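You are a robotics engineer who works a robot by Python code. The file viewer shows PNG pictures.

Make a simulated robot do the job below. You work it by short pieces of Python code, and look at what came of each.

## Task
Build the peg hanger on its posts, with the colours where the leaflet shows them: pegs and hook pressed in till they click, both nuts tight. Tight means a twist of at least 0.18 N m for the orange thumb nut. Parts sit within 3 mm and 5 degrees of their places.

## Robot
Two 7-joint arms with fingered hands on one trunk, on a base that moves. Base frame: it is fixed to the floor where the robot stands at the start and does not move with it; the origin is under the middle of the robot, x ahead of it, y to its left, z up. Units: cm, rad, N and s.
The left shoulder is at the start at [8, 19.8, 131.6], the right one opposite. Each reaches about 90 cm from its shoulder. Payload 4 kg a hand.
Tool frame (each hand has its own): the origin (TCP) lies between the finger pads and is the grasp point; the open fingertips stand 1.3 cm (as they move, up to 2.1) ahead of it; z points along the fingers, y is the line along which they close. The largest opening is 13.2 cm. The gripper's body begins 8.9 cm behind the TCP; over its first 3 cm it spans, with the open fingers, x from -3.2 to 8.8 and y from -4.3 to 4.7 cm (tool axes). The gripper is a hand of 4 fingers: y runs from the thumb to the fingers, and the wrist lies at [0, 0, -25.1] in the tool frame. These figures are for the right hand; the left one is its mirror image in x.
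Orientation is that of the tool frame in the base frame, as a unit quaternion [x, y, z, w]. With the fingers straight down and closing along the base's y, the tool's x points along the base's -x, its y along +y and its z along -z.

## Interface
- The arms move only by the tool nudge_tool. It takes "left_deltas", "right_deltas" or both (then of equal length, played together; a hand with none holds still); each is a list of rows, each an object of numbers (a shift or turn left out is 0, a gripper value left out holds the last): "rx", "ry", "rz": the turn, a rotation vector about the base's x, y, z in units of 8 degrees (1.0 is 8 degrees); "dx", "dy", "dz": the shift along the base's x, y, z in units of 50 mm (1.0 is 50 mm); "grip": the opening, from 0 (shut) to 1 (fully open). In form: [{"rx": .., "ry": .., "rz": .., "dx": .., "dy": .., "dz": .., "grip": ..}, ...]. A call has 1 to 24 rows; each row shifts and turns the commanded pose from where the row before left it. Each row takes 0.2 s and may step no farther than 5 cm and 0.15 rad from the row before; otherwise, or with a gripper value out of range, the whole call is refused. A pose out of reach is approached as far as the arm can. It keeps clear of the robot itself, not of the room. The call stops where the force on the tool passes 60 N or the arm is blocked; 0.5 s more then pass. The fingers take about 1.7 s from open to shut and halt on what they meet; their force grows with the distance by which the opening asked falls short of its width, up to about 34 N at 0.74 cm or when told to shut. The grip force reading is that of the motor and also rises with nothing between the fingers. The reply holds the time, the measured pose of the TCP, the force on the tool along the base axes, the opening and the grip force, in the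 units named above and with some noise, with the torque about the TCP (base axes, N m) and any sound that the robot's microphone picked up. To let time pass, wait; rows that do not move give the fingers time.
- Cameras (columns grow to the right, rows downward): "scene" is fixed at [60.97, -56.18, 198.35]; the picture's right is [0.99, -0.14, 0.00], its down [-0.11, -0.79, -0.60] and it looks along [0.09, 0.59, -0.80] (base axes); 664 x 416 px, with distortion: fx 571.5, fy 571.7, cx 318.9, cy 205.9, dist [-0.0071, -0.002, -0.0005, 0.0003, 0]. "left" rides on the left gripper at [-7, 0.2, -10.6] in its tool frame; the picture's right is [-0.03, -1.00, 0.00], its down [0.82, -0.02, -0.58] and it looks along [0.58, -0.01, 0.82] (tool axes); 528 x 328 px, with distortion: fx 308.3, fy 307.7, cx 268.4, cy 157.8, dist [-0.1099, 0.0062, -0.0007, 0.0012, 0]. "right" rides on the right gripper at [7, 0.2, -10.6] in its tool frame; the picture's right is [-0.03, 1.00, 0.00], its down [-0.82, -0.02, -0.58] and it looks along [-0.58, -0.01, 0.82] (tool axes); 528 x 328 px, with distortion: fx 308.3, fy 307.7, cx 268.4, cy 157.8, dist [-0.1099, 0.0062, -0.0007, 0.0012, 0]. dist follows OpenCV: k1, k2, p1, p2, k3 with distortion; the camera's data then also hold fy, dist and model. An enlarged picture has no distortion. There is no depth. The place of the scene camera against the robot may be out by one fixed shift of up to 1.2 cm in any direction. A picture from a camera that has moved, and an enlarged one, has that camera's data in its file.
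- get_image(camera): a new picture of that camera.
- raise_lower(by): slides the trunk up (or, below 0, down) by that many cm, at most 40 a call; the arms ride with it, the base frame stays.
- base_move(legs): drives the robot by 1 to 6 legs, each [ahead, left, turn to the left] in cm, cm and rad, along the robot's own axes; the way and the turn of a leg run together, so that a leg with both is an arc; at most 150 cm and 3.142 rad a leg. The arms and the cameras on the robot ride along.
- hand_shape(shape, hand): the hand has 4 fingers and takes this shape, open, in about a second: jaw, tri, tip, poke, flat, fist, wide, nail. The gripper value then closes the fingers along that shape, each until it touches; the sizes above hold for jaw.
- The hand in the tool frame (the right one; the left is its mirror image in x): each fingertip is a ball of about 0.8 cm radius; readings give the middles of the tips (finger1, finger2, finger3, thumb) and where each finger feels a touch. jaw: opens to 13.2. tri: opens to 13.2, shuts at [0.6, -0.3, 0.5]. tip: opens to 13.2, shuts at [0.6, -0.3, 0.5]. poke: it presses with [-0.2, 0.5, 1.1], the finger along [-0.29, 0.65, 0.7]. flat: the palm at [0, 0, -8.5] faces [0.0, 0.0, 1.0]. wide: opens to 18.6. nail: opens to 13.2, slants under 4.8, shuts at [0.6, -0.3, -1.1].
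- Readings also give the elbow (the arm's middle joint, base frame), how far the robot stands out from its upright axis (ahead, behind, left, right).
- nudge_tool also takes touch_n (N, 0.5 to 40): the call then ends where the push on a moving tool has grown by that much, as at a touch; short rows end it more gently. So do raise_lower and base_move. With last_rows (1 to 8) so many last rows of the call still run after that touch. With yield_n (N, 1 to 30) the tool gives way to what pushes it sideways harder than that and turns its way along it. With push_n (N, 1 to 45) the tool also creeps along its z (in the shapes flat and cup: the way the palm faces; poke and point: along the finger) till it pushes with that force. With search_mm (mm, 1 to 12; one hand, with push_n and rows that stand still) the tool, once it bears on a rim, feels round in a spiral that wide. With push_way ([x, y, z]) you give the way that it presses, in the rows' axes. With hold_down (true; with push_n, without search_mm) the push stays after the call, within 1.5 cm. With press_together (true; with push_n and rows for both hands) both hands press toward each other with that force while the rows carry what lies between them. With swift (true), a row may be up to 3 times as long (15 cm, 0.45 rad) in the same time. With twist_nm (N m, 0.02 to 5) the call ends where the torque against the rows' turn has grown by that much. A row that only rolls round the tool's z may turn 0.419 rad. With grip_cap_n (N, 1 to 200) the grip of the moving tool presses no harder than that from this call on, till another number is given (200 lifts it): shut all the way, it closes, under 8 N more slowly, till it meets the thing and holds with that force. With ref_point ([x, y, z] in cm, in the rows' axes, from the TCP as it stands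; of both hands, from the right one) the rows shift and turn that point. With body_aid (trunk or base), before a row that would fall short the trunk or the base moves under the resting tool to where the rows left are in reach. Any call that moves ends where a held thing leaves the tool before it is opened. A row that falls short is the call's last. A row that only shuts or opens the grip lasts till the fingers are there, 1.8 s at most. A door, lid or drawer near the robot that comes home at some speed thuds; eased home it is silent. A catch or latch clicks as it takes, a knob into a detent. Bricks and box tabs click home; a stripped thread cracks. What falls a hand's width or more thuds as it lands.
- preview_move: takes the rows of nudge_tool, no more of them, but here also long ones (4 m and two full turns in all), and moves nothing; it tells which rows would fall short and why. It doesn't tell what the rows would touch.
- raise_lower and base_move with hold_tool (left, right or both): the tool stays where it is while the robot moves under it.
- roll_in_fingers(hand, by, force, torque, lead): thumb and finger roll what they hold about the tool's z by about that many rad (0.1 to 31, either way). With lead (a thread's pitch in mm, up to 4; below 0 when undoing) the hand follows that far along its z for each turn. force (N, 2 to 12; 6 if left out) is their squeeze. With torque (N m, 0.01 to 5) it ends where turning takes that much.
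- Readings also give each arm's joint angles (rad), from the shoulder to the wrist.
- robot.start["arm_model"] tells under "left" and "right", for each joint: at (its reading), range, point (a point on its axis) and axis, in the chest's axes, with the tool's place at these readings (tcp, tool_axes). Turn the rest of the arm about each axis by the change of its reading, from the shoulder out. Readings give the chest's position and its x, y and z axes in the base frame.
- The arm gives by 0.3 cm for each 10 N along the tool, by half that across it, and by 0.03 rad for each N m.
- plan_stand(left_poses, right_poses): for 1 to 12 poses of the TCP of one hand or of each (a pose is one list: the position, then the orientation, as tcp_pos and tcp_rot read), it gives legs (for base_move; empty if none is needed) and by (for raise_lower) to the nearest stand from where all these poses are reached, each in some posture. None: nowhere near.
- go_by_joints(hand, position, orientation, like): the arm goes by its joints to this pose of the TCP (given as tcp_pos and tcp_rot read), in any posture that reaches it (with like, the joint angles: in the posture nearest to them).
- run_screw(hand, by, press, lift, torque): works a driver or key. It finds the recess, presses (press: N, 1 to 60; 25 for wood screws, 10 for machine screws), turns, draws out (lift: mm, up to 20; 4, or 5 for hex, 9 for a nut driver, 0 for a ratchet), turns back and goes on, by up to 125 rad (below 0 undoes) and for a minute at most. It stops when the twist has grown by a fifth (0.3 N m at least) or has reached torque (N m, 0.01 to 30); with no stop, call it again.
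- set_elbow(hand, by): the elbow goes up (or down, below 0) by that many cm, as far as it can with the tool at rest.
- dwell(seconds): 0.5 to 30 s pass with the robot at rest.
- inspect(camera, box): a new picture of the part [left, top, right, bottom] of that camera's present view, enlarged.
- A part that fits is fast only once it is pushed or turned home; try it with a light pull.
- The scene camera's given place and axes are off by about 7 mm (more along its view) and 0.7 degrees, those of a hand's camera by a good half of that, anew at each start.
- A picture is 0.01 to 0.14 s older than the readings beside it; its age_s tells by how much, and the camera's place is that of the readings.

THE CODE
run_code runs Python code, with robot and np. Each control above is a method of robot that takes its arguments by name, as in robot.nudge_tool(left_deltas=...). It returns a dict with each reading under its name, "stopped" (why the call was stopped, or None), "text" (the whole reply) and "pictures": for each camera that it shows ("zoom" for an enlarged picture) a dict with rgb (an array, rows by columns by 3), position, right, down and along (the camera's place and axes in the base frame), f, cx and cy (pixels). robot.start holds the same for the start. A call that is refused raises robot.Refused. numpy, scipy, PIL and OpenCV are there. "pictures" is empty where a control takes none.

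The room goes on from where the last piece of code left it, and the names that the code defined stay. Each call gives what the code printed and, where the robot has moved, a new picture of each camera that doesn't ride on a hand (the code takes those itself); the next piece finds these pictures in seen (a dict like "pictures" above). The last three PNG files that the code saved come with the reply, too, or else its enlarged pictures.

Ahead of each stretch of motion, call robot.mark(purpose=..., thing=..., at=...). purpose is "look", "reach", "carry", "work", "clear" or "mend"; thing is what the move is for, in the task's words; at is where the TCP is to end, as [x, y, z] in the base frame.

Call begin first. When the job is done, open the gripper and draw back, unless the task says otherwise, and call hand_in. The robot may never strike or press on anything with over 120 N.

Request:
begin()

```text
The code runs in /workdir/runs/start0.
clock: 0.0
left_tcp_pos: [42.4, 31.79, 98.64]
left_tcp_rot: [-0.001, 1.0, 0.0, 0.001]
left_force: [0.3, 0.1, 0.9]
left_ft_torque: [0.02, 0.03, -0.03]
left_finger_gap: 13.2
left_grasp_force: 0.0
left_shape: jaw
left_fingertips: [[-1.79, 7.4, 0.51], [1.83, 7.49, 0.45], [1.76, -7.47, 0.54], [-1.8, -7.36, 0.51]]
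left_joint angles: [0.335, -0.569, 1.663, 0.96, 1.265, -2.829, 2.501]
left_elbow: [14.85, 22.13, 112.94]
right_tcp_pos: [52.57, -5.58, 98.69]
right_tcp_rot: [0.0, 1.0, 0.0, 0.0]
right_force: [-0.3, -0.5, 0.3]
right_ft_torque: [0.0, 0.0, -0.02]
right_finger_gap: 13.17
right_grasp_force: 0.2
right_shape: jaw
right_fingertips: [[1.79, 7.38, 0.56], [-1.78, 7.42, 0.49], [-1.82, -7.38, 0.48], [1.76, -7.36, 0.41]]
right_joint angles: [-0.307, 0.058, 1.18, 0.826, 1.845, 2.862, 0.581]
right_elbow: [24.98, -14.15, 112.71]
trunk travel left (down, up): [-72.5, 11.5]
robot x, y, heading: [-0.01, 0.14, 0.003]
stands out: [58.7, 27.5, 40.1, 28.2]
chest position: [0.35, 0.07, 131.56]
chest axes: [[1.0, 0.0, -0.002], [0.0, 1.0, -0.0006], [0.002, 0.0006, 1.0]]
at 0 s; pictures: scene
```

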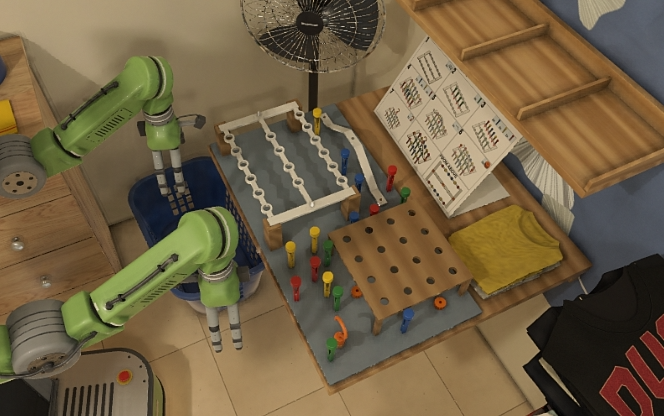

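```python
from PIL import Image
print(robot.start.keys())
def save(p,name):
    Image.fromarray(p['rgb']).save(name)
for i,box in enumerate([[365,25,535,225],[205,90,415,260],[265,190,475,390]]):
    r=robot.inspect(camera='scene',box=box)
    p=r['pictures']['zoom']
    print({k:(v if k!='rgb' else v.shape) for k,v in p.items()})
    save(p,f'z{i}.png')
print(robot.start['arm_model'])
```

```text
dict_keys(['stopped', 'text', 'clock', 'left_tcp_pos', 'left_tcp_rot', 'left_force', 'left_ft_torque', 'left_finger_gap', 'left_grasp_force', 'left_shape', 'left_fingertips', 'left_joint angles', 'left_elbow', 'right_tcp_pos', 'right_tcp_rot', 'right_force', 'right_ft_torque', 'right_finger_gap', 'right_grasp_force', 'right_shape', 'right_fingertips', 'right_joint angles', 'right_elbow', 'trunk travel left (down, up)', 'robot x, y, heading', 'stands out', 'chest position', 'chest axes', 'pictures', 'arm_model'])
{'position': array([ 60.97, -56.18, 198.35]), 'right': array([ 0.9898, -0.1424,  0.    ]), 'down': array([-0.114 , -0.7926, -0.599 ]), 'along': array([ 0.0853,  0.5929, -0.8007]), 'f': 1184.8, 'cx': 59.9, 'cy': 375.2, 'age_s': 0.033, 'rgb': (415, 664, 3)}
{'position': array([ 60.97, -56.18, 198.35]), 'right': array([ 0.9898, -0.1424,  0.    ]), 'down': array([-0.114 , -0.7926, -0.599 ]), 'along': array([ 0.0853,  0.5929, -0.8007]), 'f': 1395.0, 'cx': 353.8, 'cy': 282.8, 'age_s': 0.033, 'rgb': (415, 664, 3)}
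{'position': array([ 60.97, -56.18, 198.35]), 'right': array([ 0.9898, -0.1424,  0.    ]), 'down': array([-0.114 , -0.7926, -0.599 ]), 'along': array([ 0.0853,  0.5929, -0.8007]), 'f': 1184.3, 'cx': 225.9, 'cy': 32.8, 'age_s': 0.033, 'rgb': (415, 664, 3)}
{'left': {'at': [0.33545, -0.56915, 1.6633, 0.96028, 1.26501, -2.82883, 2.50036], 'range': [[-1.8675, 1.8675], [-1.15192, 2.16421], [-0.45379, 1.65806], [0.03491, 2.56563], [-2.86234, 2.86234], [-2.86234, 2.86234], [-3.00197, 3.00197]], 'point': [[7.71, 19.66, 10.05], [7.73, 19.67, 0.04], [-0.79, 16.7, -14.12], [14.88, 22.16, -18.59], [24.62, 25.56, -17.22], [41.94, 31.59, -7.53], [41.97, 31.61, -14.53]], 'axis': [[-0.002, -0.0006, 1.0], [0.3291, -0.9443, 0.0001], [0.3291, -0.9443, 0.0001], [0.3291, -0.9443, 0.0001], [-0.835, -0.2911, -0.467], [-0.696, -0.5185, 0.4967], [-0.0039, -0.0015, 1.0]], 'slides': [False, False, False, False, False, False, False], 'tcp': [42.04, 31.63, -32.66], 'tool_axes': [[-1.0, 0.0004, -0.0039], [0.0004, 1.0, 0.0015], [0.0039, 0.0015, -1.0]]}, 'right': {'at': [-0.30665, 0.05725, 1.17984, 0.82484, 1.84499, 2.86182, 0.58102], 'range': [[-1.8675, 1.8675], [-1.15192, 2.16421], [-0.45379, 1.65806], [0.03491, 2.56563], [-2.86234, 2.86234], [-2.86234, 2.86234], [-3.00197, 3.00197]], 'point': [[7.71, -19.84, 10.02], [7.73, -19.83, 0.02], [8.68, -19.53, -16.75], [24.94, -14.39, -18.81], [34.76, -11.27, -17.36], [52.19, -5.76, -7.53], [52.21, -5.75, -14.53]], 'axis': [[0.002, 0.0006, -1.0], [0.3019, -0.9533, 0.0], [0.3019, -0.9533, 0.0], [0.3019, -0.9533, 0.0], [0.8397, 0.2659, 0.4735], [0.7255, 0.4757, -0.4974], [0.0034, 0.0008, -1.0]], 'slides': [False, False, False, False, False, False, False], 'tcp': [52.27, -5.74, -32.67], 'tool_axes': [[-1.0, 0.0, -0.0033], [0.0, 1.0, 0.0008], [0.0034, 0.0008, -1.0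]]}}
at 0 s; pictures: z0.png, z1.png, z2.png
```

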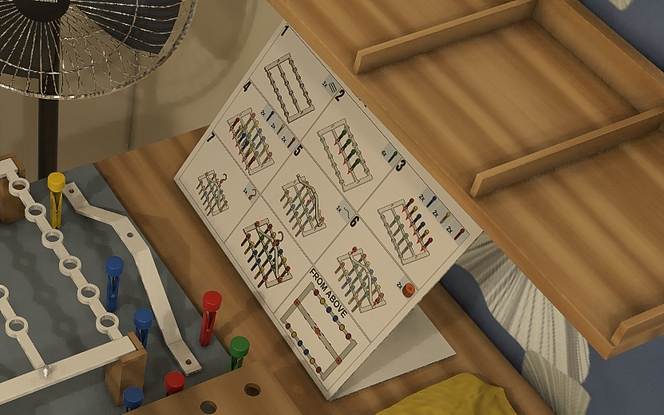

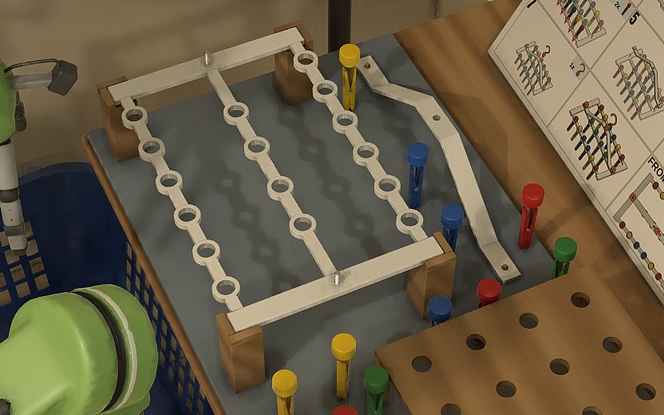

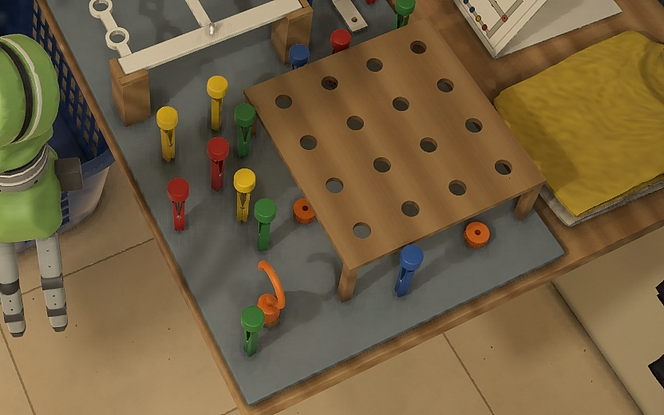

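```python
import cv2
def zoom(cam,box,name=None):
    r=robot.inspect(camera=cam,box=list(box))
    p=r['pictures']['zoom']
    if name: save(p,name)
    return p
Z={}
Z['a']=zoom('scene',[385,35,495,104],'z0.png')
Z['b']=zoom('scene',[370,85,480,154],'z1.png')
Z['c']=zoom('scene',[400,145,510,214],'z2.png')
for k in Z: print(Z[k]['f'])
```

```text
3434.8
3438.9
3434.8
at 0 s; pictures: z0.png, z1.png, z2.png
```

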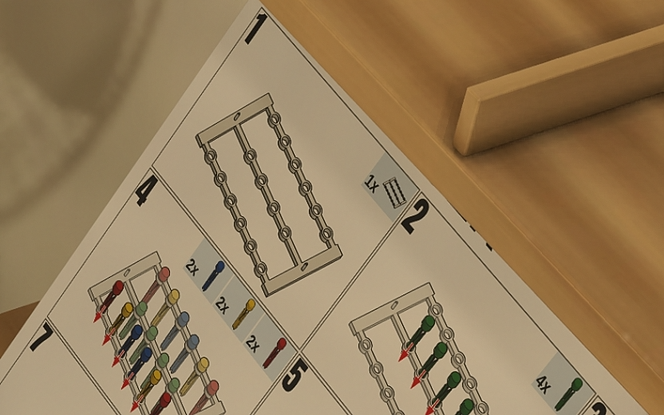

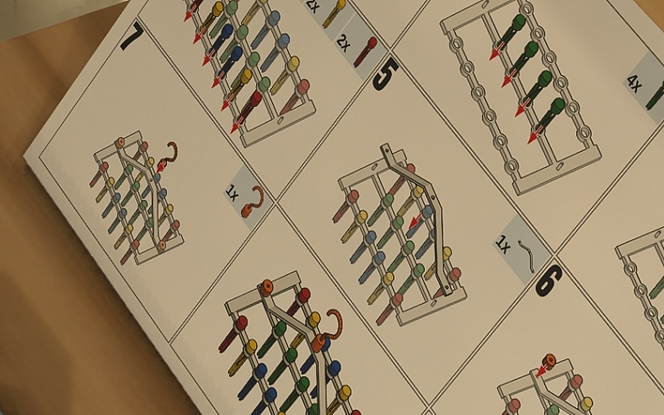

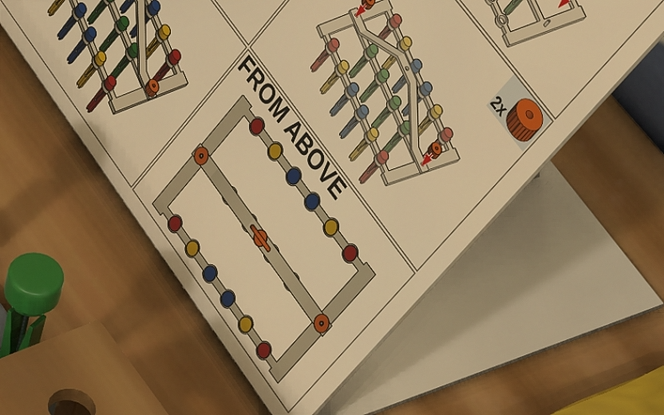

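```python
Z['d']=zoom('scene',[430,95,540,164],'z0.png')
Z['e']=zoom('scene',[375,115,485,184],'z1.png')
# mosaic and rectification of leaflet
def ray(p,u,v):
    d=p['along']+p['right']*(u-p['cx'])/p['f']+p['down']*(v-p['cy'])/p['f']
    return d/np.linalg.norm(d)
def proj(p,X):
    d=np.asarray(X,float)-p['position']
    z=d@p['along']
    return np.stack([p['cx']+p['f']*(d@p['right'])/z,p['cy']+p['f']*(d@p['down'])/z],-1)
def mosaic(ps,f,box):
    W=int((box[2]-box[0])*f/571.5);H=int((box[3]-box[1])*f/571.5)
    out=np.zeros((H,W,3),np.uint8)
    uu,vv=np.meshgrid(np.arange(W),np.arange(H))
    x=(box[0]+uu*571.5/f-318.9)/571.5;y=(box[1]+vv*571.5/f-205.9)/571.5
    for p in ps:
        mx=(x*p['f']+p['cx']).astype(np.float32);my=(y*p['f']+p['cy']).astype(np.float32)
        m=(mx>=0)&(mx<663)&(my>=0)&(my<414)
        o=cv2.remap(p['rgb'],mx,my,cv2.INTER_CUBIC)
        out[m]=o[m]
    return out
Z['f']=zoom('scene',[425,55,535,124]);Z['g']=zoom('scene',[430,135,540,204])
M=mosaic([Z[k] for k in 'fgabcde'],3435,[365,25,535,225])
Image.fromarray(M).save('z2.png');print(M.shape)
```

```text
(1202, 1021, 3)
at 0 s; pictures: z0.png, z1.png, z2.png
```

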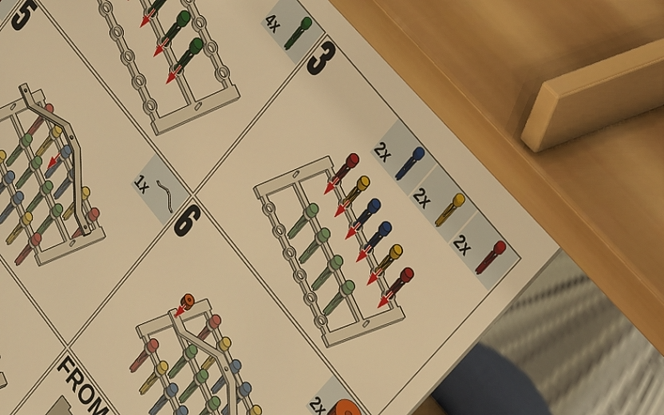

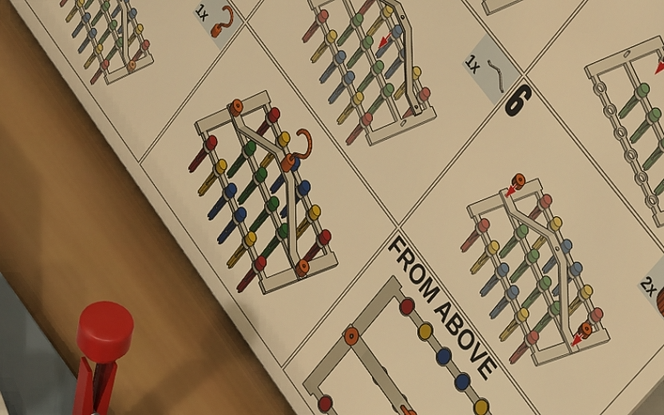

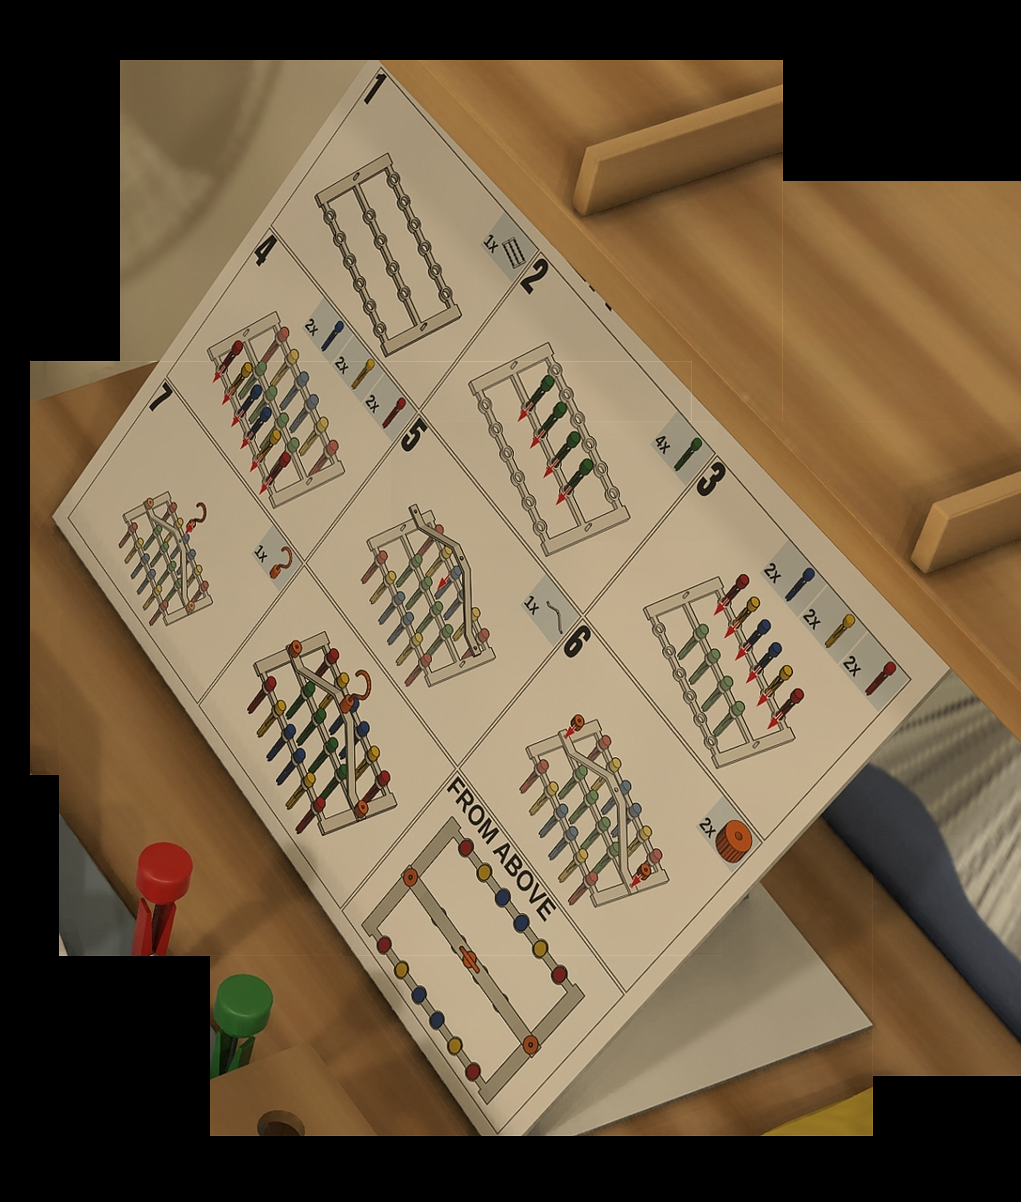

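```python
src=np.float32([[380,67],[912,680],[497,1133],[68,518]]);dst=np.float32([[20,20],[1220,20],[1220,900],[20,900]])
Image.fromarray(cv2.warpPerspective(M,cv2.getPerspectiveTransform(src,dst),(1240,920),flags=cv2.INTER_CUBIC)).save('z0.png')
T=[]
for y in range(85,390,60):
    for x in range(200,480,100):
        T.append(zoom('scene',[x,y,x+110,y+69]))
M1=mosaic(T,3435,[205,90,425,260]);Image.fromarray(M1).save('z1.png')
M2=mosaic(T,3435,[265,190,485,390]);Image.fromarray(M2).save('z2.png')
```

```text
Traceback (most recent call last):
  File "code4", line 7, in <module>
    T.append(zoom('scene',[x,y,x+110,y+69]))
             ~~~~^^^^^^^^^^^^^^^^^^^^^^^^^^
  File "code2", line 4, in zoom
    r=robot.inspect(camera=cam,box=list(box))
Refused: 454 is not a number from 0 to 416
at 0 s; pictures: z0.png
```

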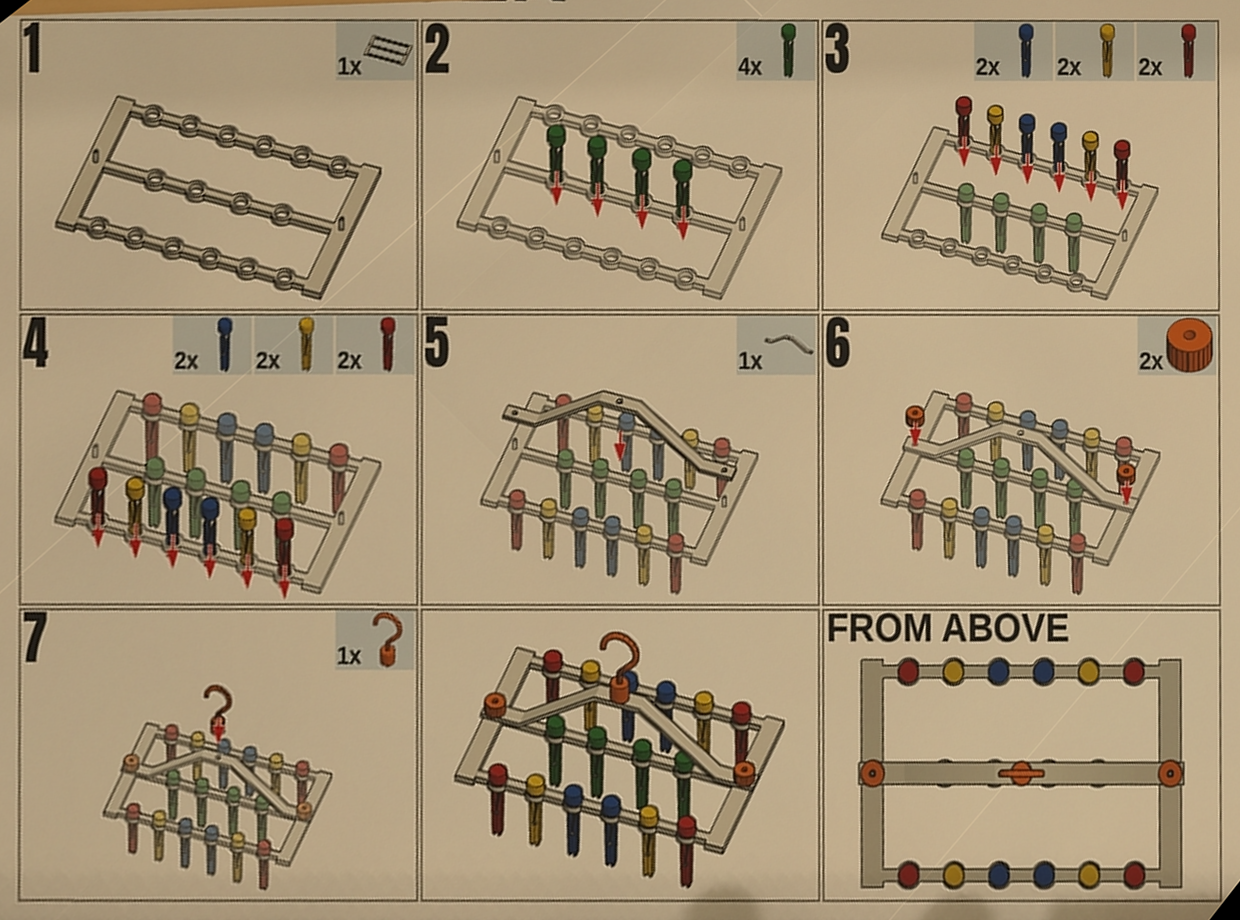

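```python
print(len(T))
M1=mosaic(T,3435,[205,90,425,260]);Image.fromarray(M1).save('z1.png')
M2=mosaic(T,3435,[265,190,485,390]);Image.fromarray(M2).save('z2.png')
```

```text
15
at 0 s; pictures: z1.png, z2.png
```

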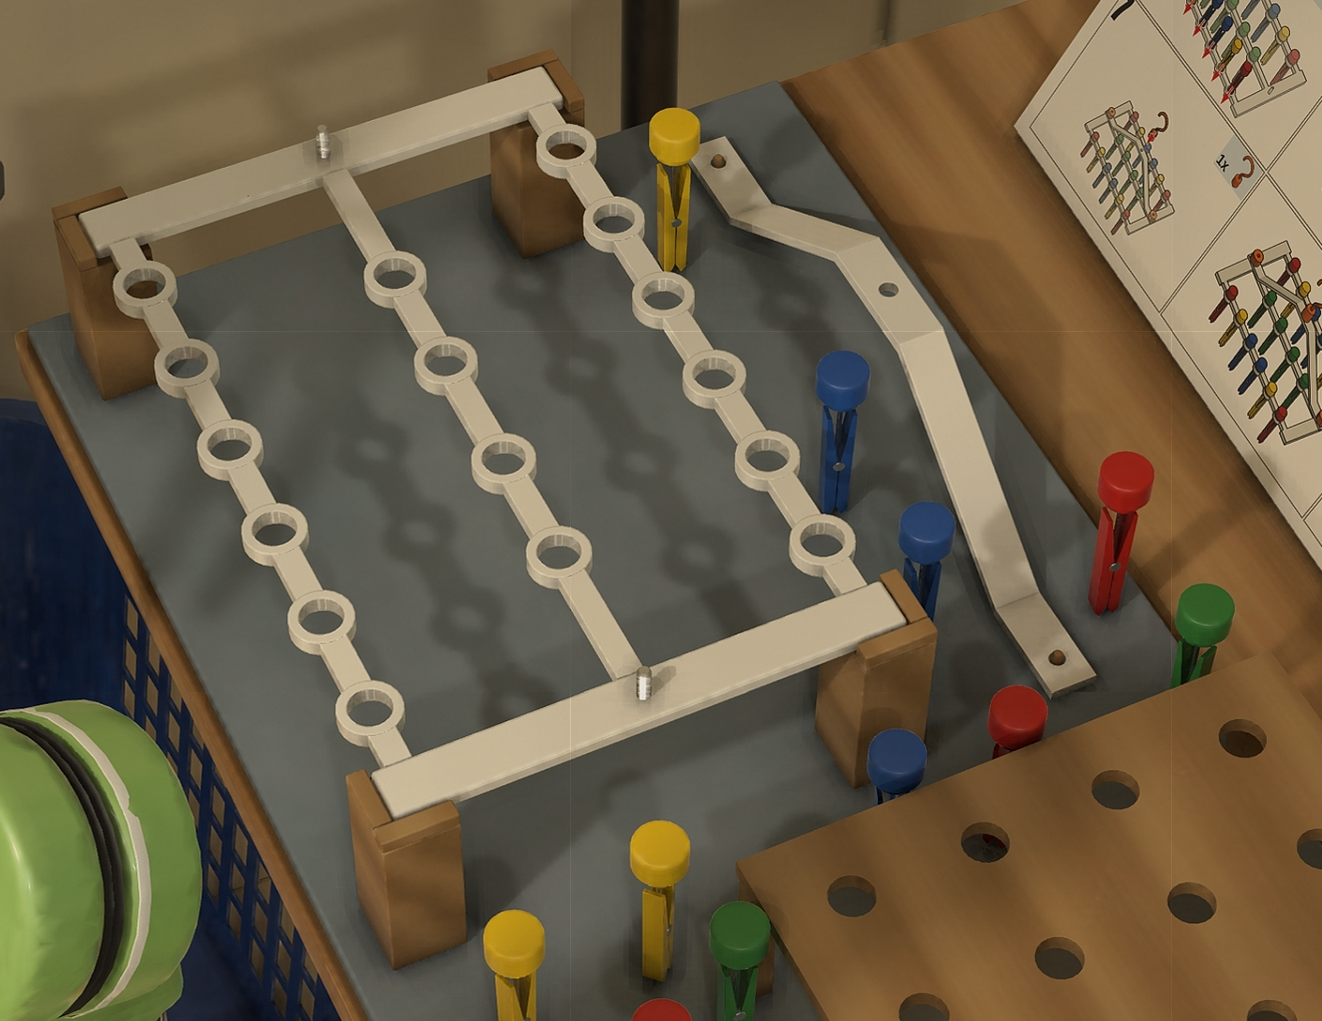

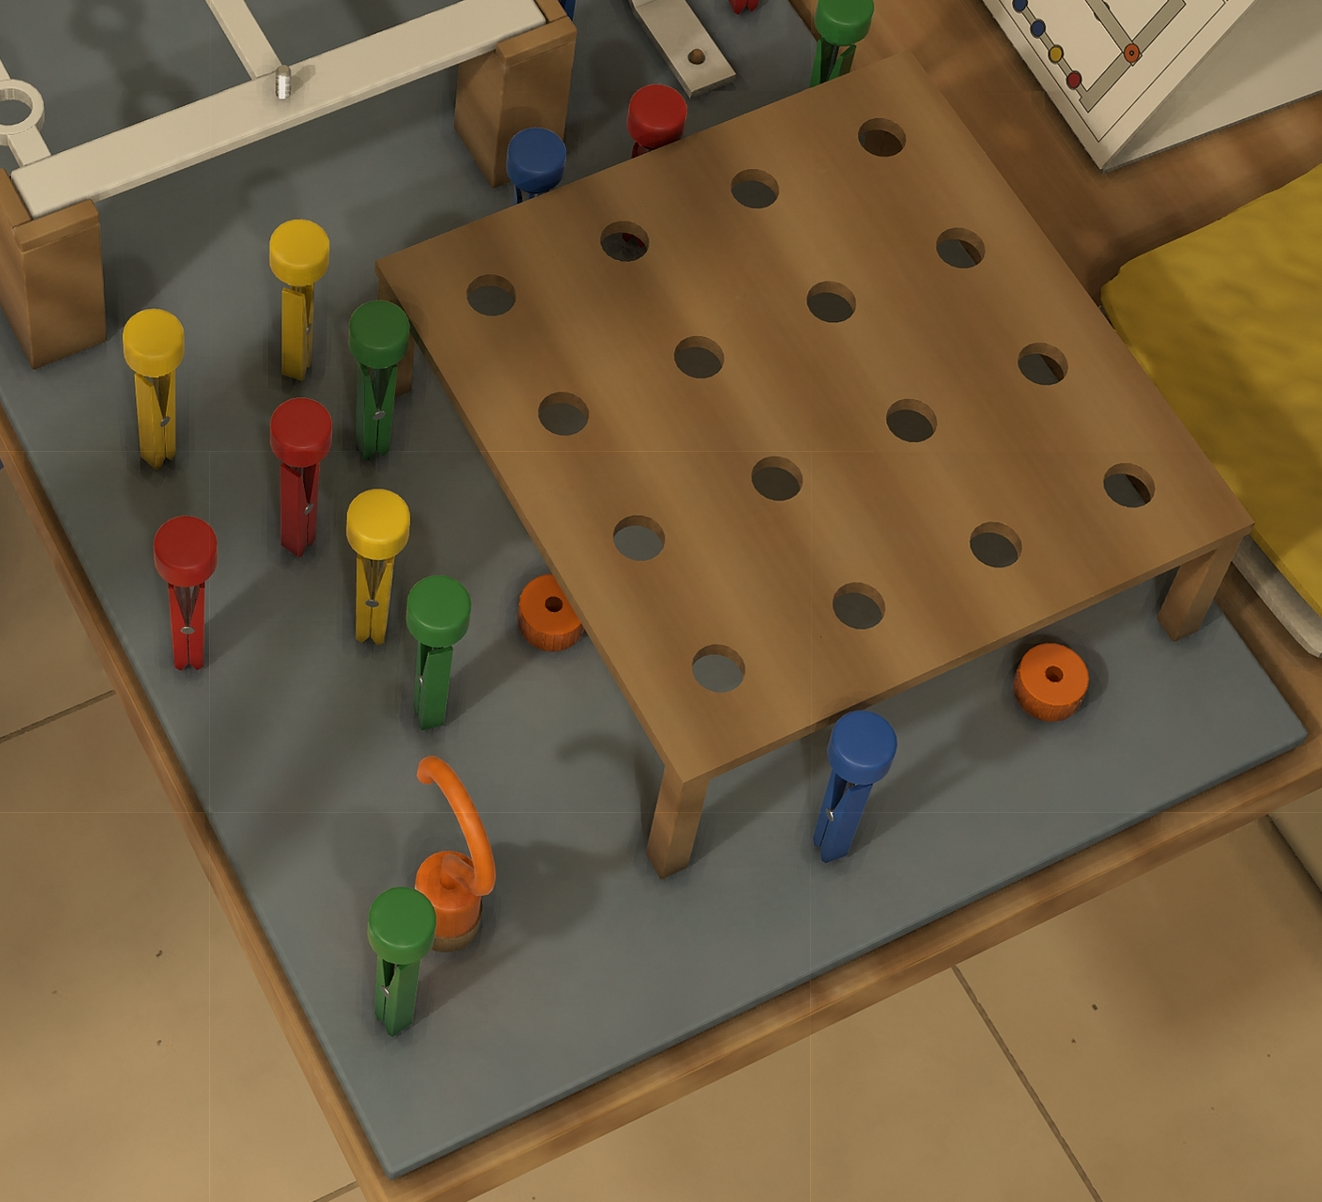

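```python
r=robot.get_image(camera='right');R0=r['pictures']['right'];print({k:(v if k!='rgb' else v.shape) for k,v in R0.items()})
r=robot.get_image(camera='left');L0=r['pictures']['left'];print({k:(v if k!='rgb' else v.shape) for k,v in L0.items()})
Image.fromarray(cv2.resize(R0['rgb'],None,fx=2,fy=2,interpolation=cv2.INTER_CUBIC)).save('z0.png')
Image.fromarray(cv2.resize(L0['rgb'],None,fx=2,fy=2,interpolation=cv2.INTER_CUBIC)).save('z1.png')
S0=robot.start['pictures']['scene'];print({k:(v if k!='rgb' else v.shape) for k,v in S0.items()})
Image.fromarray(cv2.resize(S0['rgb'],None,fx=2,fy=2,interpolation=cv2.INTER_CUBIC)).save('z2.png')
print(r['text'])
```

```text
{'position': array([ 45.9 ,  -5.31, 109.24]), 'right': array([0.0252, 0.9997, 0.0017]), 'down': array([ 0.8169, -0.0216,  0.5764]), 'along': array([ 0.5763, -0.0131, -0.8171]), 'f': 308.3, 'cx': 268.4, 'cy': 157.8, 'fy': 307.7, 'dist': array([-0.1099,  0.0062, -0.0007,  0.0012,  0.    ]), 'model': 'radial', 'age_s': 0.039, 'rgb': (328, 528, 3)}
{'position': array([ 49.45,  32.  , 109.36]), 'right': array([ 2.370e-02, -9.997e-01,  3.000e-04]), 'down': array([-0.8151, -0.0191,  0.579 ]), 'along': array([-0.579 , -0.014 , -0.8152]), 'f': 308.3, 'cx': 268.4, 'cy': 157.8, 'fy': 307.7, 'dist': array([-0.1099,  0.0062, -0.0007,  0.0012,  0.    ]), 'model': 'radial', 'age_s': 0.014, 'rgb': (328, 528, 3)}
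{'position': array([ 60.97, -56.18, 198.35]), 'right': array([ 0.9898, -0.1424,  0.    ]), 'down': array([-0.114 , -0.7926, -0.599 ]), 'along': array([ 0.0853,  0.5929, -0.8007]), 'f': 571.5, 'cx': 318.9, 'cy': 205.9, 'fy': 571.7, 'dist': array([-0.0071, -0.002 , -0.0005,  0.0003,  0.    ]), 'model': 'radial', 'age_s': 0.033, 'rgb': (416, 664, 3)}
taken
at 0 s; pictures: z0.png, z1.png, z2.png
```

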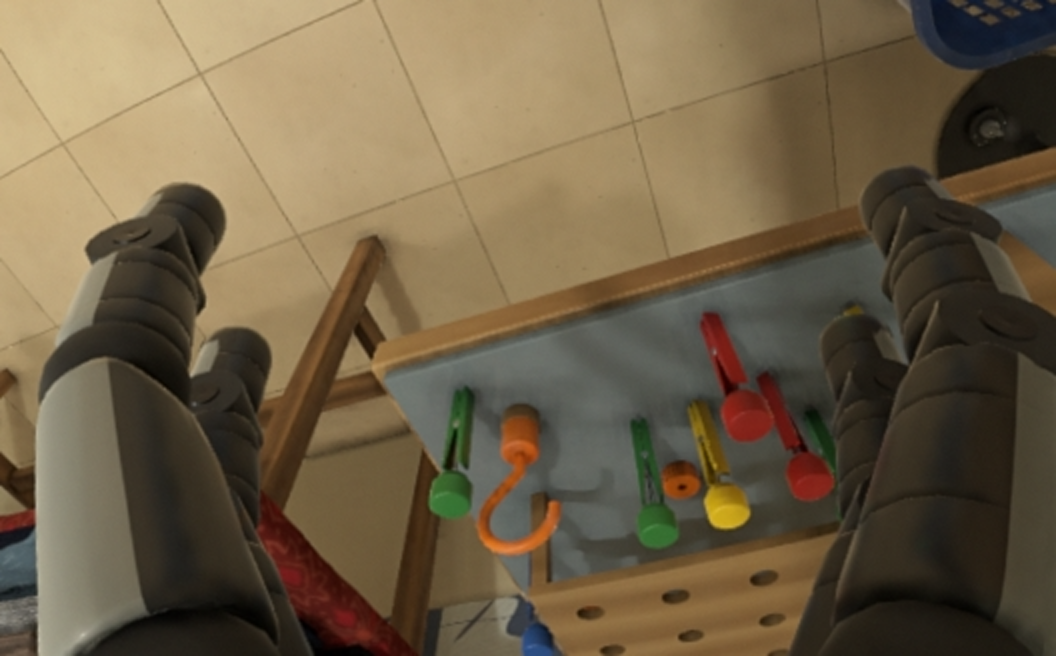

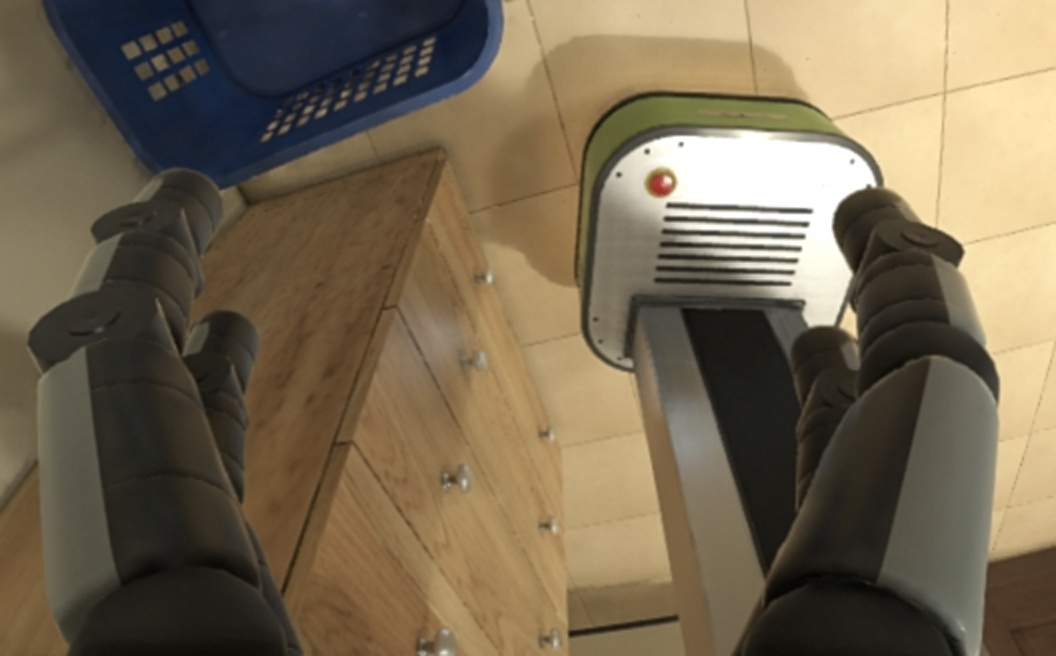

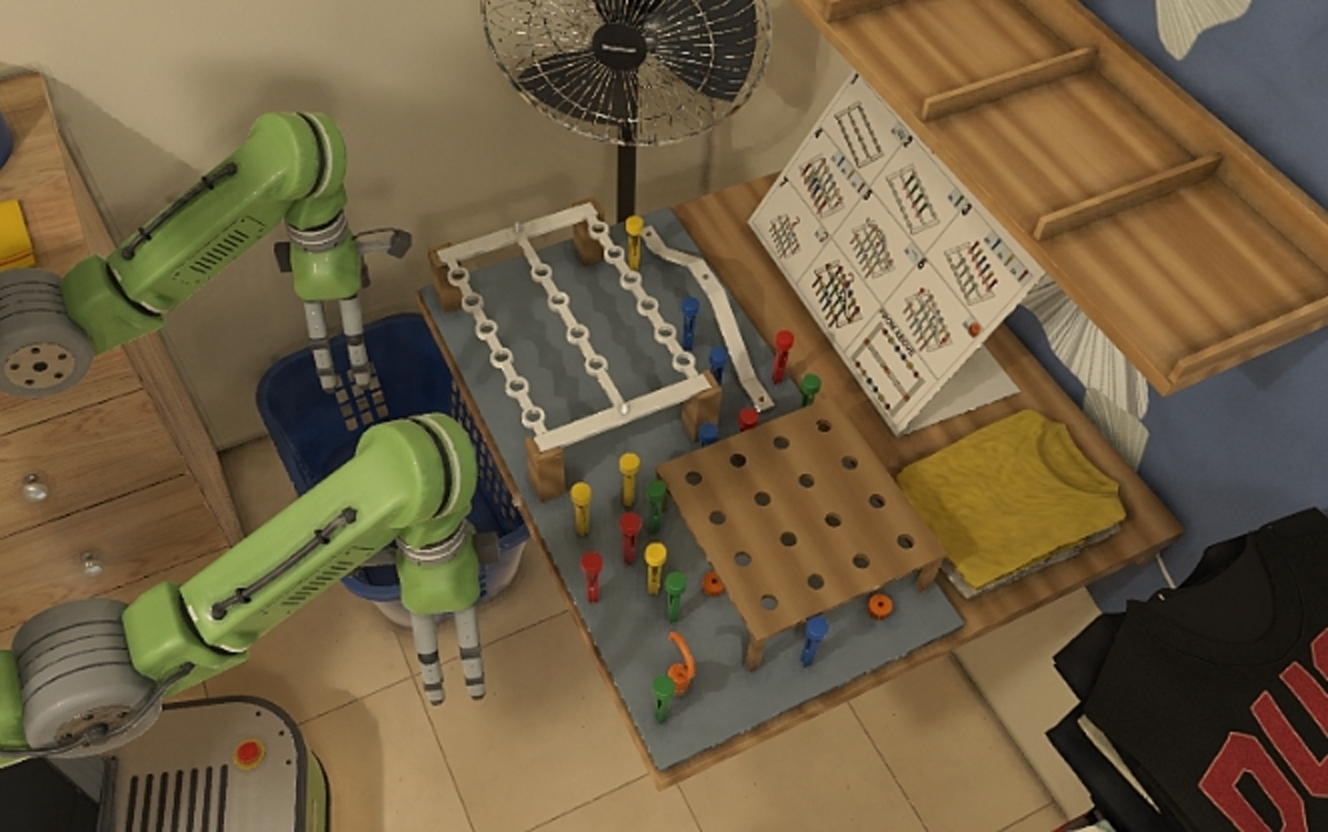

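```python
RA=zoom('right',[180,170,310,290],'z0.png');RB=zoom('right',[300,145,450,285],'z1.png')
RC=zoom('right',[240,240,430,328],'z2.png')
for p in (RA,RB,RC):print({k:(v if k!='rgb' else v.shape) for k,v in p.items()})
```

```text
{'position': array([ 45.9 ,  -5.31, 109.24]), 'right': array([0.0252, 0.9997, 0.0017]), 'down': array([ 0.8169, -0.0216,  0.5764]), 'along': array([ 0.5763, -0.0131, -0.8171]), 'f': 811.9, 'cx': 328.4, 'cy': -32.3, 'age_s': 0.039, 'rgb': (328, 528, 3)}
{'position': array([ 45.9 ,  -5.31, 109.24]), 'right': array([0.0252, 0.9997, 0.0017]), 'down': array([ 0.8169, -0.0216,  0.5764]), 'along': array([ 0.5763, -0.0131, -0.8171]), 'f': 678.7, 'cx': 16.5, 'cy': 29.0, 'age_s': 0.039, 'rgb': (328, 528, 3)}
{'position': array([ 45.9 ,  -5.31, 109.24]), 'right': array([0.0252, 0.9997, 0.0017]), 'down': array([ 0.8169, -0.0216,  0.5764]), 'along': array([ 0.5763, -0.0131, -0.8171]), 'f': 801.3, 'cx': 76.8, 'cy': -182.6, 'age_s': 0.039, 'rgb': (328, 528, 3)}
at 0 s; pictures: z0.png, z1.png, z2.png
```

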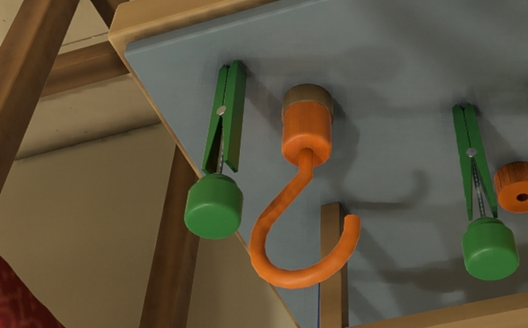

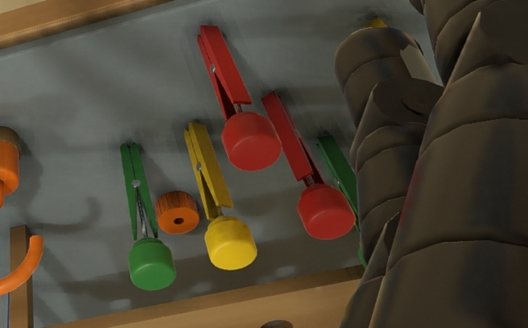

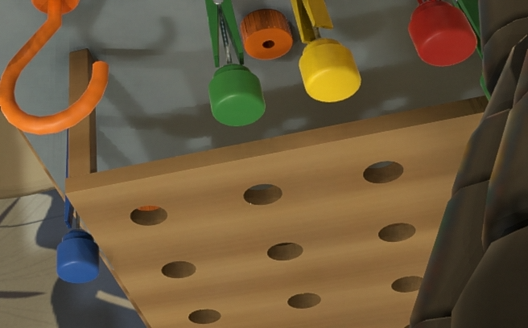

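```python
def mcam(box,f=3435):
    s=f/571.5
    return dict(position=S0['position'],right=S0['right'],down=S0['down'],along=S0['along'],f=f,cx=(318.9-box[0])*s,cy=(205.9-box[1])*s)
C1=mcam([205,90]);C2=mcam([265,190])
def tri(obs):
    A=np.zeros((3,3));b=np.zeros(3)
    for p,u,v in obs:
        d=ray(p,u,v);P=np.eye(3)-np.outer(d,d);A+=P;b+=P@p['position']
    X=np.linalg.solve(A,b)
    res=[np.linalg.norm(np.cross(X-p['position'],ray(p,u,v))) for p,u,v in obs]
    return X,np.round(res,2)
def onz(p,u,v,z):
    d=ray(p,u,v);return p['position']+d*(z-p['position'][2])/d[2]
np.set_printoptions(precision=2,suppress=True,linewidth=160)
for n,o in dict(g1top=[(C2,402,912),(RA,213,220)],g1bot=[(C2,394,1022),(RA,233,68)],
  g2top=[(C2,438,601),(RB,153,273)],g2bot=[(C2,431,718),(RB,131,148)],
  ytop=[(C2,378,513),(RB,233,252)],r1top=[(C2,185,541),(RB,254,150)],r1bot=[(C2,188,660),(RB,208,32)],r2top=[(C2,301,421),(RB,329,222)],
  nut=[(C2,553,604),(RB,179,221)],matc=[(C2,393,1173),(RA,126,50)],
  h1=[(C2,718,668),(RC,149,216)],h2=[(C2,639,537),(RC,263,194)],h3=[(C2,563,413),(RC,383,172)],blue=[(C2,863,737),(RC,77,270)]).items():
    print(n,*tri(o))
```

```text
g1top [ 70.25 -10.16  90.38] [0.08 0.08]
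g1bot [ 70.19 -10.4   82.05] [0.33 0.33]
g2top [73.2   0.63 90.45] [0.39 0.39]
g2bot [73.12  0.47 82.38] [0.09 0.09]
ytop [71.64  4.17 90.6 ] [0.55 0.55]
r1top [64.63  3.67 91.25] [0.54 0.54]
r1bot [64.41  3.31 83.72] [0.19 0.19]
r2top [69.49  8.02 90.82] [0.73 0.73]
nut [78.27  3.71 83.41] [0.31 0.31]
matc [ 69.51 -15.35  81.29] [0.49 0.49]
h1 [82.64 -2.68 89.56] [0.18 0.18]
h2 [80.89  2.58 89.67] [0.38 0.38]
h3 [79.15  7.79 89.82] [0.56 0.56]
blue [86.98 -6.15 89.88] [0.18 0.18]
at 0 s; pictures: none, as the robot has not moved
```

```python
pegpix=dict(G1=(C2,402,912),G2=(C2,438,601),Y1=(C2,378,513),R1=(C2,185,541),R2=(C2,301,421),G3=(C2,379,323),Y2=(C2,154,333),Y3=(C2,299,242),
 B1=(C2,863,737),B2=(C1,897,752),R3=(C1,1018,708),G4=(C1,1206,605),R4=(C1,1127,472),B3=(C1,927,524),B4=(C1,843,371),Y4=(C1,675,127))
for k,o in pegpix.items(): print(k,onz(*o,90.4))
holepix=dict(N=[(144,283),(186,362),(230,444),(275,528),(322,618),(370,710)],M=[(394,274),(445,361),(503,457),(559,550)],F=[(566,144),(613,218),(663,295),(714,373),(767,455),(822,541)])
for z in (89,90,91):
  print(z)
  for k,l in holepix.items():
    P=np.array([onz(C1,u,v,z) for u,v in l]);print(k,P[:,:2].round(2).tolist(),np.linalg.norm(np.diff(P,axis=0),axis=1))
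print('post',onz(C1,394,968,82),[onz(C1,384,845,z) for z in (89,90,91)])
print('post',onz(C1,106,400,82),[onz(C1,75,265,z) for z in (89,90,91)])
print('post',onz(C1,856,787,82),[onz(C1,869,662,z) for z in (89,90,91)])
print('studs',onz(C1,324,157,90),onz(C1,643,697,90))
print('bridge',onz(C1,718,161,82.5),onz(C1,1057,658,82.5),[onz(C1,888,289,z) for z in (85,86,87,88)])
print('nuts',onz(C2,553,604,83.5),onz(C2,1054,674,83.5))
print('hook',onz(C2,450,930,82))
print('board',[onz(C2,u,v,89.6) for u,v in [(376,263),(685,783),(1253,523),(906,53)]])
print('mat',[onz(C2,393,1173,82),onz(C2,1306,736,82),onz(C1,27,331,82),onz(C1,778,82,82)])
print('leaflet',[onz(S0,u,v,81.7) for u,v in [(374,111),(449,217),(509,195)]])
```

```text
G1 [ 70.21 -10.25  90.4 ]
G2 [73.28  1.09 90.4 ]
Y1 [71.72  4.91 90.4 ]
R1 [64.72  4.76 90.4 ]
R2 [69.52  9.13 90.4 ]
G3 [72.99 12.95 90.4 ]
Y2 [64.62 13.7  90.4 ]
Y3 [70.54 17.   90.4 ]
B1 [86.92 -6.19 90.4 ]
B2 [80.24 19.93 90.4 ]
R3 [85.31 21.34 90.4 ]
G4 [93.79 25.32 90.4 ]
R4 [92.19 32.61 90.4 ]
B3 [83.51 31.05 90.4 ]
B4 [81.54 39.81 90.4 ]
Y4 [76.58 55.37 90.4 ]
89
N [[52.45, 50.49], [54.01, 45.57], [55.58, 40.65], [57.12, 35.8], [58.67, 30.81], [60.18, 25.91]] [5.16 5.17 5.09 5.22 5.13]
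M [[63.31, 49.48], [65.01, 44.05], [66.87, 38.3], [68.58, 32.97]] [5.69 6.04 5.6 ]
F [[71.75, 56.43], [73.25, 51.5], [74.8, 46.56], [76.33, 41.72], [77.85, 36.83], [79.35, 31.9]] [5.15 5.18 5.07 5.12 5.16]
90
N [[52.53, 49.52], [54.07, 44.64], [55.63, 39.77], [57.16, 34.96], [58.69, 30.02], [60.19, 25.16]] [5.11 5.12 5.05 5.18 5.08]
M [[63.29, 48.51], [64.97, 43.13], [66.81, 37.44], [68.51, 32.15]] [5.63 5.99 5.55]
F [[71.66, 55.4], [73.14, 50.52], [74.67, 45.62], [76.18, 40.83], [77.69, 35.98], [79.19, 31.1]] [5.1  5.14 5.02 5.07 5.11]
91
N [[52.61, 48.54], [54.13, 43.71], [55.68, 38.88], [57.19, 34.12], [58.71, 29.22], [60.2, 24.41]] [5.07 5.07 5.   5.13 5.03]
M [[63.27, 47.55], [64.93, 42.22], [66.76, 36.57], [68.45, 31.34]] [5.58 5.93 5.5 ]
F [[71.56, 54.37], [73.03, 49.53], [74.55, 44.68], [76.04, 39.93], [77.54, 35.13], [79.02, 30.29]] [5.05 5.09 4.98 5.03 5.06]
post [59.95 18.23 82.  ] [array([60.14, 19.38, 89.  ]), array([60.15, 18.68, 90.  ]), array([60.16, 17.99, 91.  ])]
post [49.85 50.28 82.  ] [array([49.51, 52.01, 89.  ]), array([49.61, 51.02, 90.  ]), array([49.72, 50.03, 91.  ])]
post [79.74 24.33 82.  ] [array([80.18, 25.45, 89.  ]), array([80.  , 24.71, 90.  ]), array([79.83, 23.96, 91.  ])]
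studs [60.86 56.12 90.  ] [70.89 24.27 90.  ]
bridge [79.43 60.95 82.5 ] [89.26 29.38 82.5 ] [array([85.43, 49.23, 85.  ]), array([85.21, 48.3 , 86.  ]), array([85.  , 47.37, 87.  ]), array([84.78, 46.44, 88.  ])]
nuts [78.33  4.01 83.5 ] [96.19 -1.51 83.5 ]
hook [72.52 -7.59 82.  ]
board [array([73.38, 16.17, 89.6 ]), array([80.64, -6.65, 89.6 ]), array([103.07,   0.45,  89.6 ]), array([95.85, 23.14, 89.6 ])]
mat [array([ 69.14, -16.  ,  82.  ]), array([105.22,  -4.61,  82.  ]), array([46.44, 55.05, 82.  ]), array([83.22, 66.43, 82.  ])]
leaflet [array([94.18, 62.06, 81.7 ]), array([105.26,  22.09,  81.7 ]), array([122.56,  26.68,  81.7 ])]
at 0 s; pictures: none, as the robot has not moved
```

```python
def und(p,u,v):
    if 'dist' not in p: return u,v
    K=np.array([[p['f'],0,p['cx']],[0,p['fy'],p['cy']],[0,0,1]])
    q=cv2.undistortPoints(np.array([[[u,v]]],float),K,np.array(p['dist']))[0,0]
    return p['cx']+q[0]*p['f'],p['cy']+q[1]*p['f']
_ray=ray
def ray(p,u,v):
    u,v=und(p,u,v);return _ray(p,u,v)
th=np.radians(17.4);U=np.array([np.cos(th),np.sin(th),0]);V=np.array([-np.sin(th),np.cos(th),0]);O=np.array([69.3,-15.7,0])
def uv(X): X=np.asarray(X)-O;return np.array([X@U,X@V,X[2]])
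print('table far right corner',uv(onz(S0,592,265,81.5)),'near right',uv(onz(S0,329,388,81.5)),'near left',uv(onz(S0,209,146,81.5)))
def onu(p,u,v,uu):
    d=ray(p,u,v);t=(uu-(p['position']-O)@U)/(d@U);return p['position']+t*d
for uu in (60,63,66):
    a=onu(S0,663,107,uu);b=onu(S0,550,0,uu);print('shelf back',uv(a),uv(b),'front',uv(onz(S0,583,196,a[2])),uv(onz(S0,399,0,a[2])))
print('leaflet', [uv(onz(S0,u,v,81.7)) for u,v in [(374,111),(449,217),(509,195)]])
for z in (100,105,110): print('leaflet top',uv(onz(S0,523,136,z)))
for z in (0,20,30,40):
  print(z,'basket',[onz(S0,u,v,z) for u,v in [(130,190),(160,285),(200,298),(262,268),(200,312),(258,290)]])
  print('   from left',[onz(L0,u,v,z) for u,v in [(250,10),(235,42),(110,95),(60,75),(25,20)]])
print('drawers floor',onz(S0,120,268,0),[onz(S0,20,37,z) for z in (80,90,100)],onz(L0,222,75,90),onz(L0,145,300,90))
print('base',[onz(L0,u,v,20) for u,v in [(320,50),(410,55),(292,100),(440,100)]])
print('leg foot',uv(onz(R0,186,122,0)), 'fan base',onz(R0,470,80,0),onz(R0,470,25,30))
```

```text
table far right corner [68.58 -1.1  81.5 ] near right [-0.69 -0.52 81.5 ] near left [-0.83 74.55 81.5 ]
shelf back [ 60.     1.41 133.7 ] [ 60.    30.78 135.83] front [ 35.73  -7.27 133.7 ] [ 36.29  45.66 133.7 ]
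shelf back [ 63.     2.82 131.27] [ 63.    33.29 133.48] front [ 37.82  -6.19 131.27] [ 38.41  48.72 131.27]
shelf back [ 66.     4.22 128.85] [ 66.    35.8  131.14] front [ 39.91  -5.11 128.85] [ 40.52  51.79 128.85]
leaflet [array([46.99, 66.75, 81.7 ]), array([45.62, 25.31, 81.7 ]), array([63.51, 24.5 , 81.7 ])]
leaflet top [ 64.21  27.98 100.  ]
leaflet top [ 59.93  24.72 105.  ]
leaflet top [ 55.64  21.46 110.  ]
0 basket [array([  0.5, 111.3,   0. ]), array([14.73, 61.15,  0.  ]), array([30.2 , 53.18,  0.  ]), array([55.09, 63.17,  0.  ]), array([30.08, 47.19,  0.  ]), array([52.71, 53.48,  0.  ])]
   from left [array([31.71, 37.66,  0.  ]), array([21.01, 42.94,  0.  ]), array([ 0.57, 93.05,  0.  ]), array([  9.16, 111.7 ,  -0.  ]), array([ 30.56, 119.28,   0.  ])]
20 basket [array([ 6.59, 94.41, 20.  ]), array([19.39, 49.32, 20.  ]), array([33.3 , 42.16, 20.  ]), array([55.68, 51.13, 20.  ]), array([33.2 , 36.77, 20.  ]), array([53.54, 42.42, 20.  ])]
   from left [array([34.96, 36.63, 20.  ]), array([26.21, 40.94, 20.  ]), array([ 9.51, 81.88, 20.  ]), array([16.53, 97.13, 20.  ]), array([ 34.01, 103.32,  20.  ])]
30 basket [array([ 9.64, 85.97, 30.  ]), array([21.72, 43.4 , 30.  ]), array([34.85, 36.64, 30.  ]), array([55.98, 45.12, 30.  ]), array([34.76, 31.56, 30.  ]), array([53.96, 36.89, 30.  ])]
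   from left [array([36.58, 36.11, 30.  ]), array([28.81, 39.94, 30.  ]), array([13.98, 76.3 , 30.  ]), array([20.21, 89.84, 30.  ]), array([35.74, 95.34, 30.  ])]
40 basket [array([12.69, 77.53, 40.  ]), array([24.06, 37.49, 40.  ]), array([36.41, 31.13, 40.  ]), array([56.27, 39.1 , 40.  ]), array([36.31, 26.35, 40.  ]), array([54.38, 31.37, 40.  ])]
   from left [array([38.2 , 35.59, 40.  ]), array([31.41, 38.94, 40.  ]), array([18.45, 70.72, 40.  ]), array([23.9 , 82.55, 40.  ]), array([37.47, 87.36, 40.  ])]
drawers floor [-1.35 71.25  0.  ] [array([-15.02, 115.13,  80.  ]), array([ -8.6 , 100.66,  90.  ]), array([ -2.18,  86.18, 100.  ])] [42.27 34.85 90.  ] [13.82 46.36 90.  ]
base [array([24.53, 16.51, 20.  ]), array([ 24.32, -10.51,  20.  ]), array([ 8.51, 23.57, 20.  ]), array([ 10.33, -24.67,  20.  ])]
leg foot [ 26.19 -33.6    0.  ] fan base [88.14 71.81  0.  ] [61.56 45.94 30.  ]
at 0 s; pictures: none, as the robot has not moved
```

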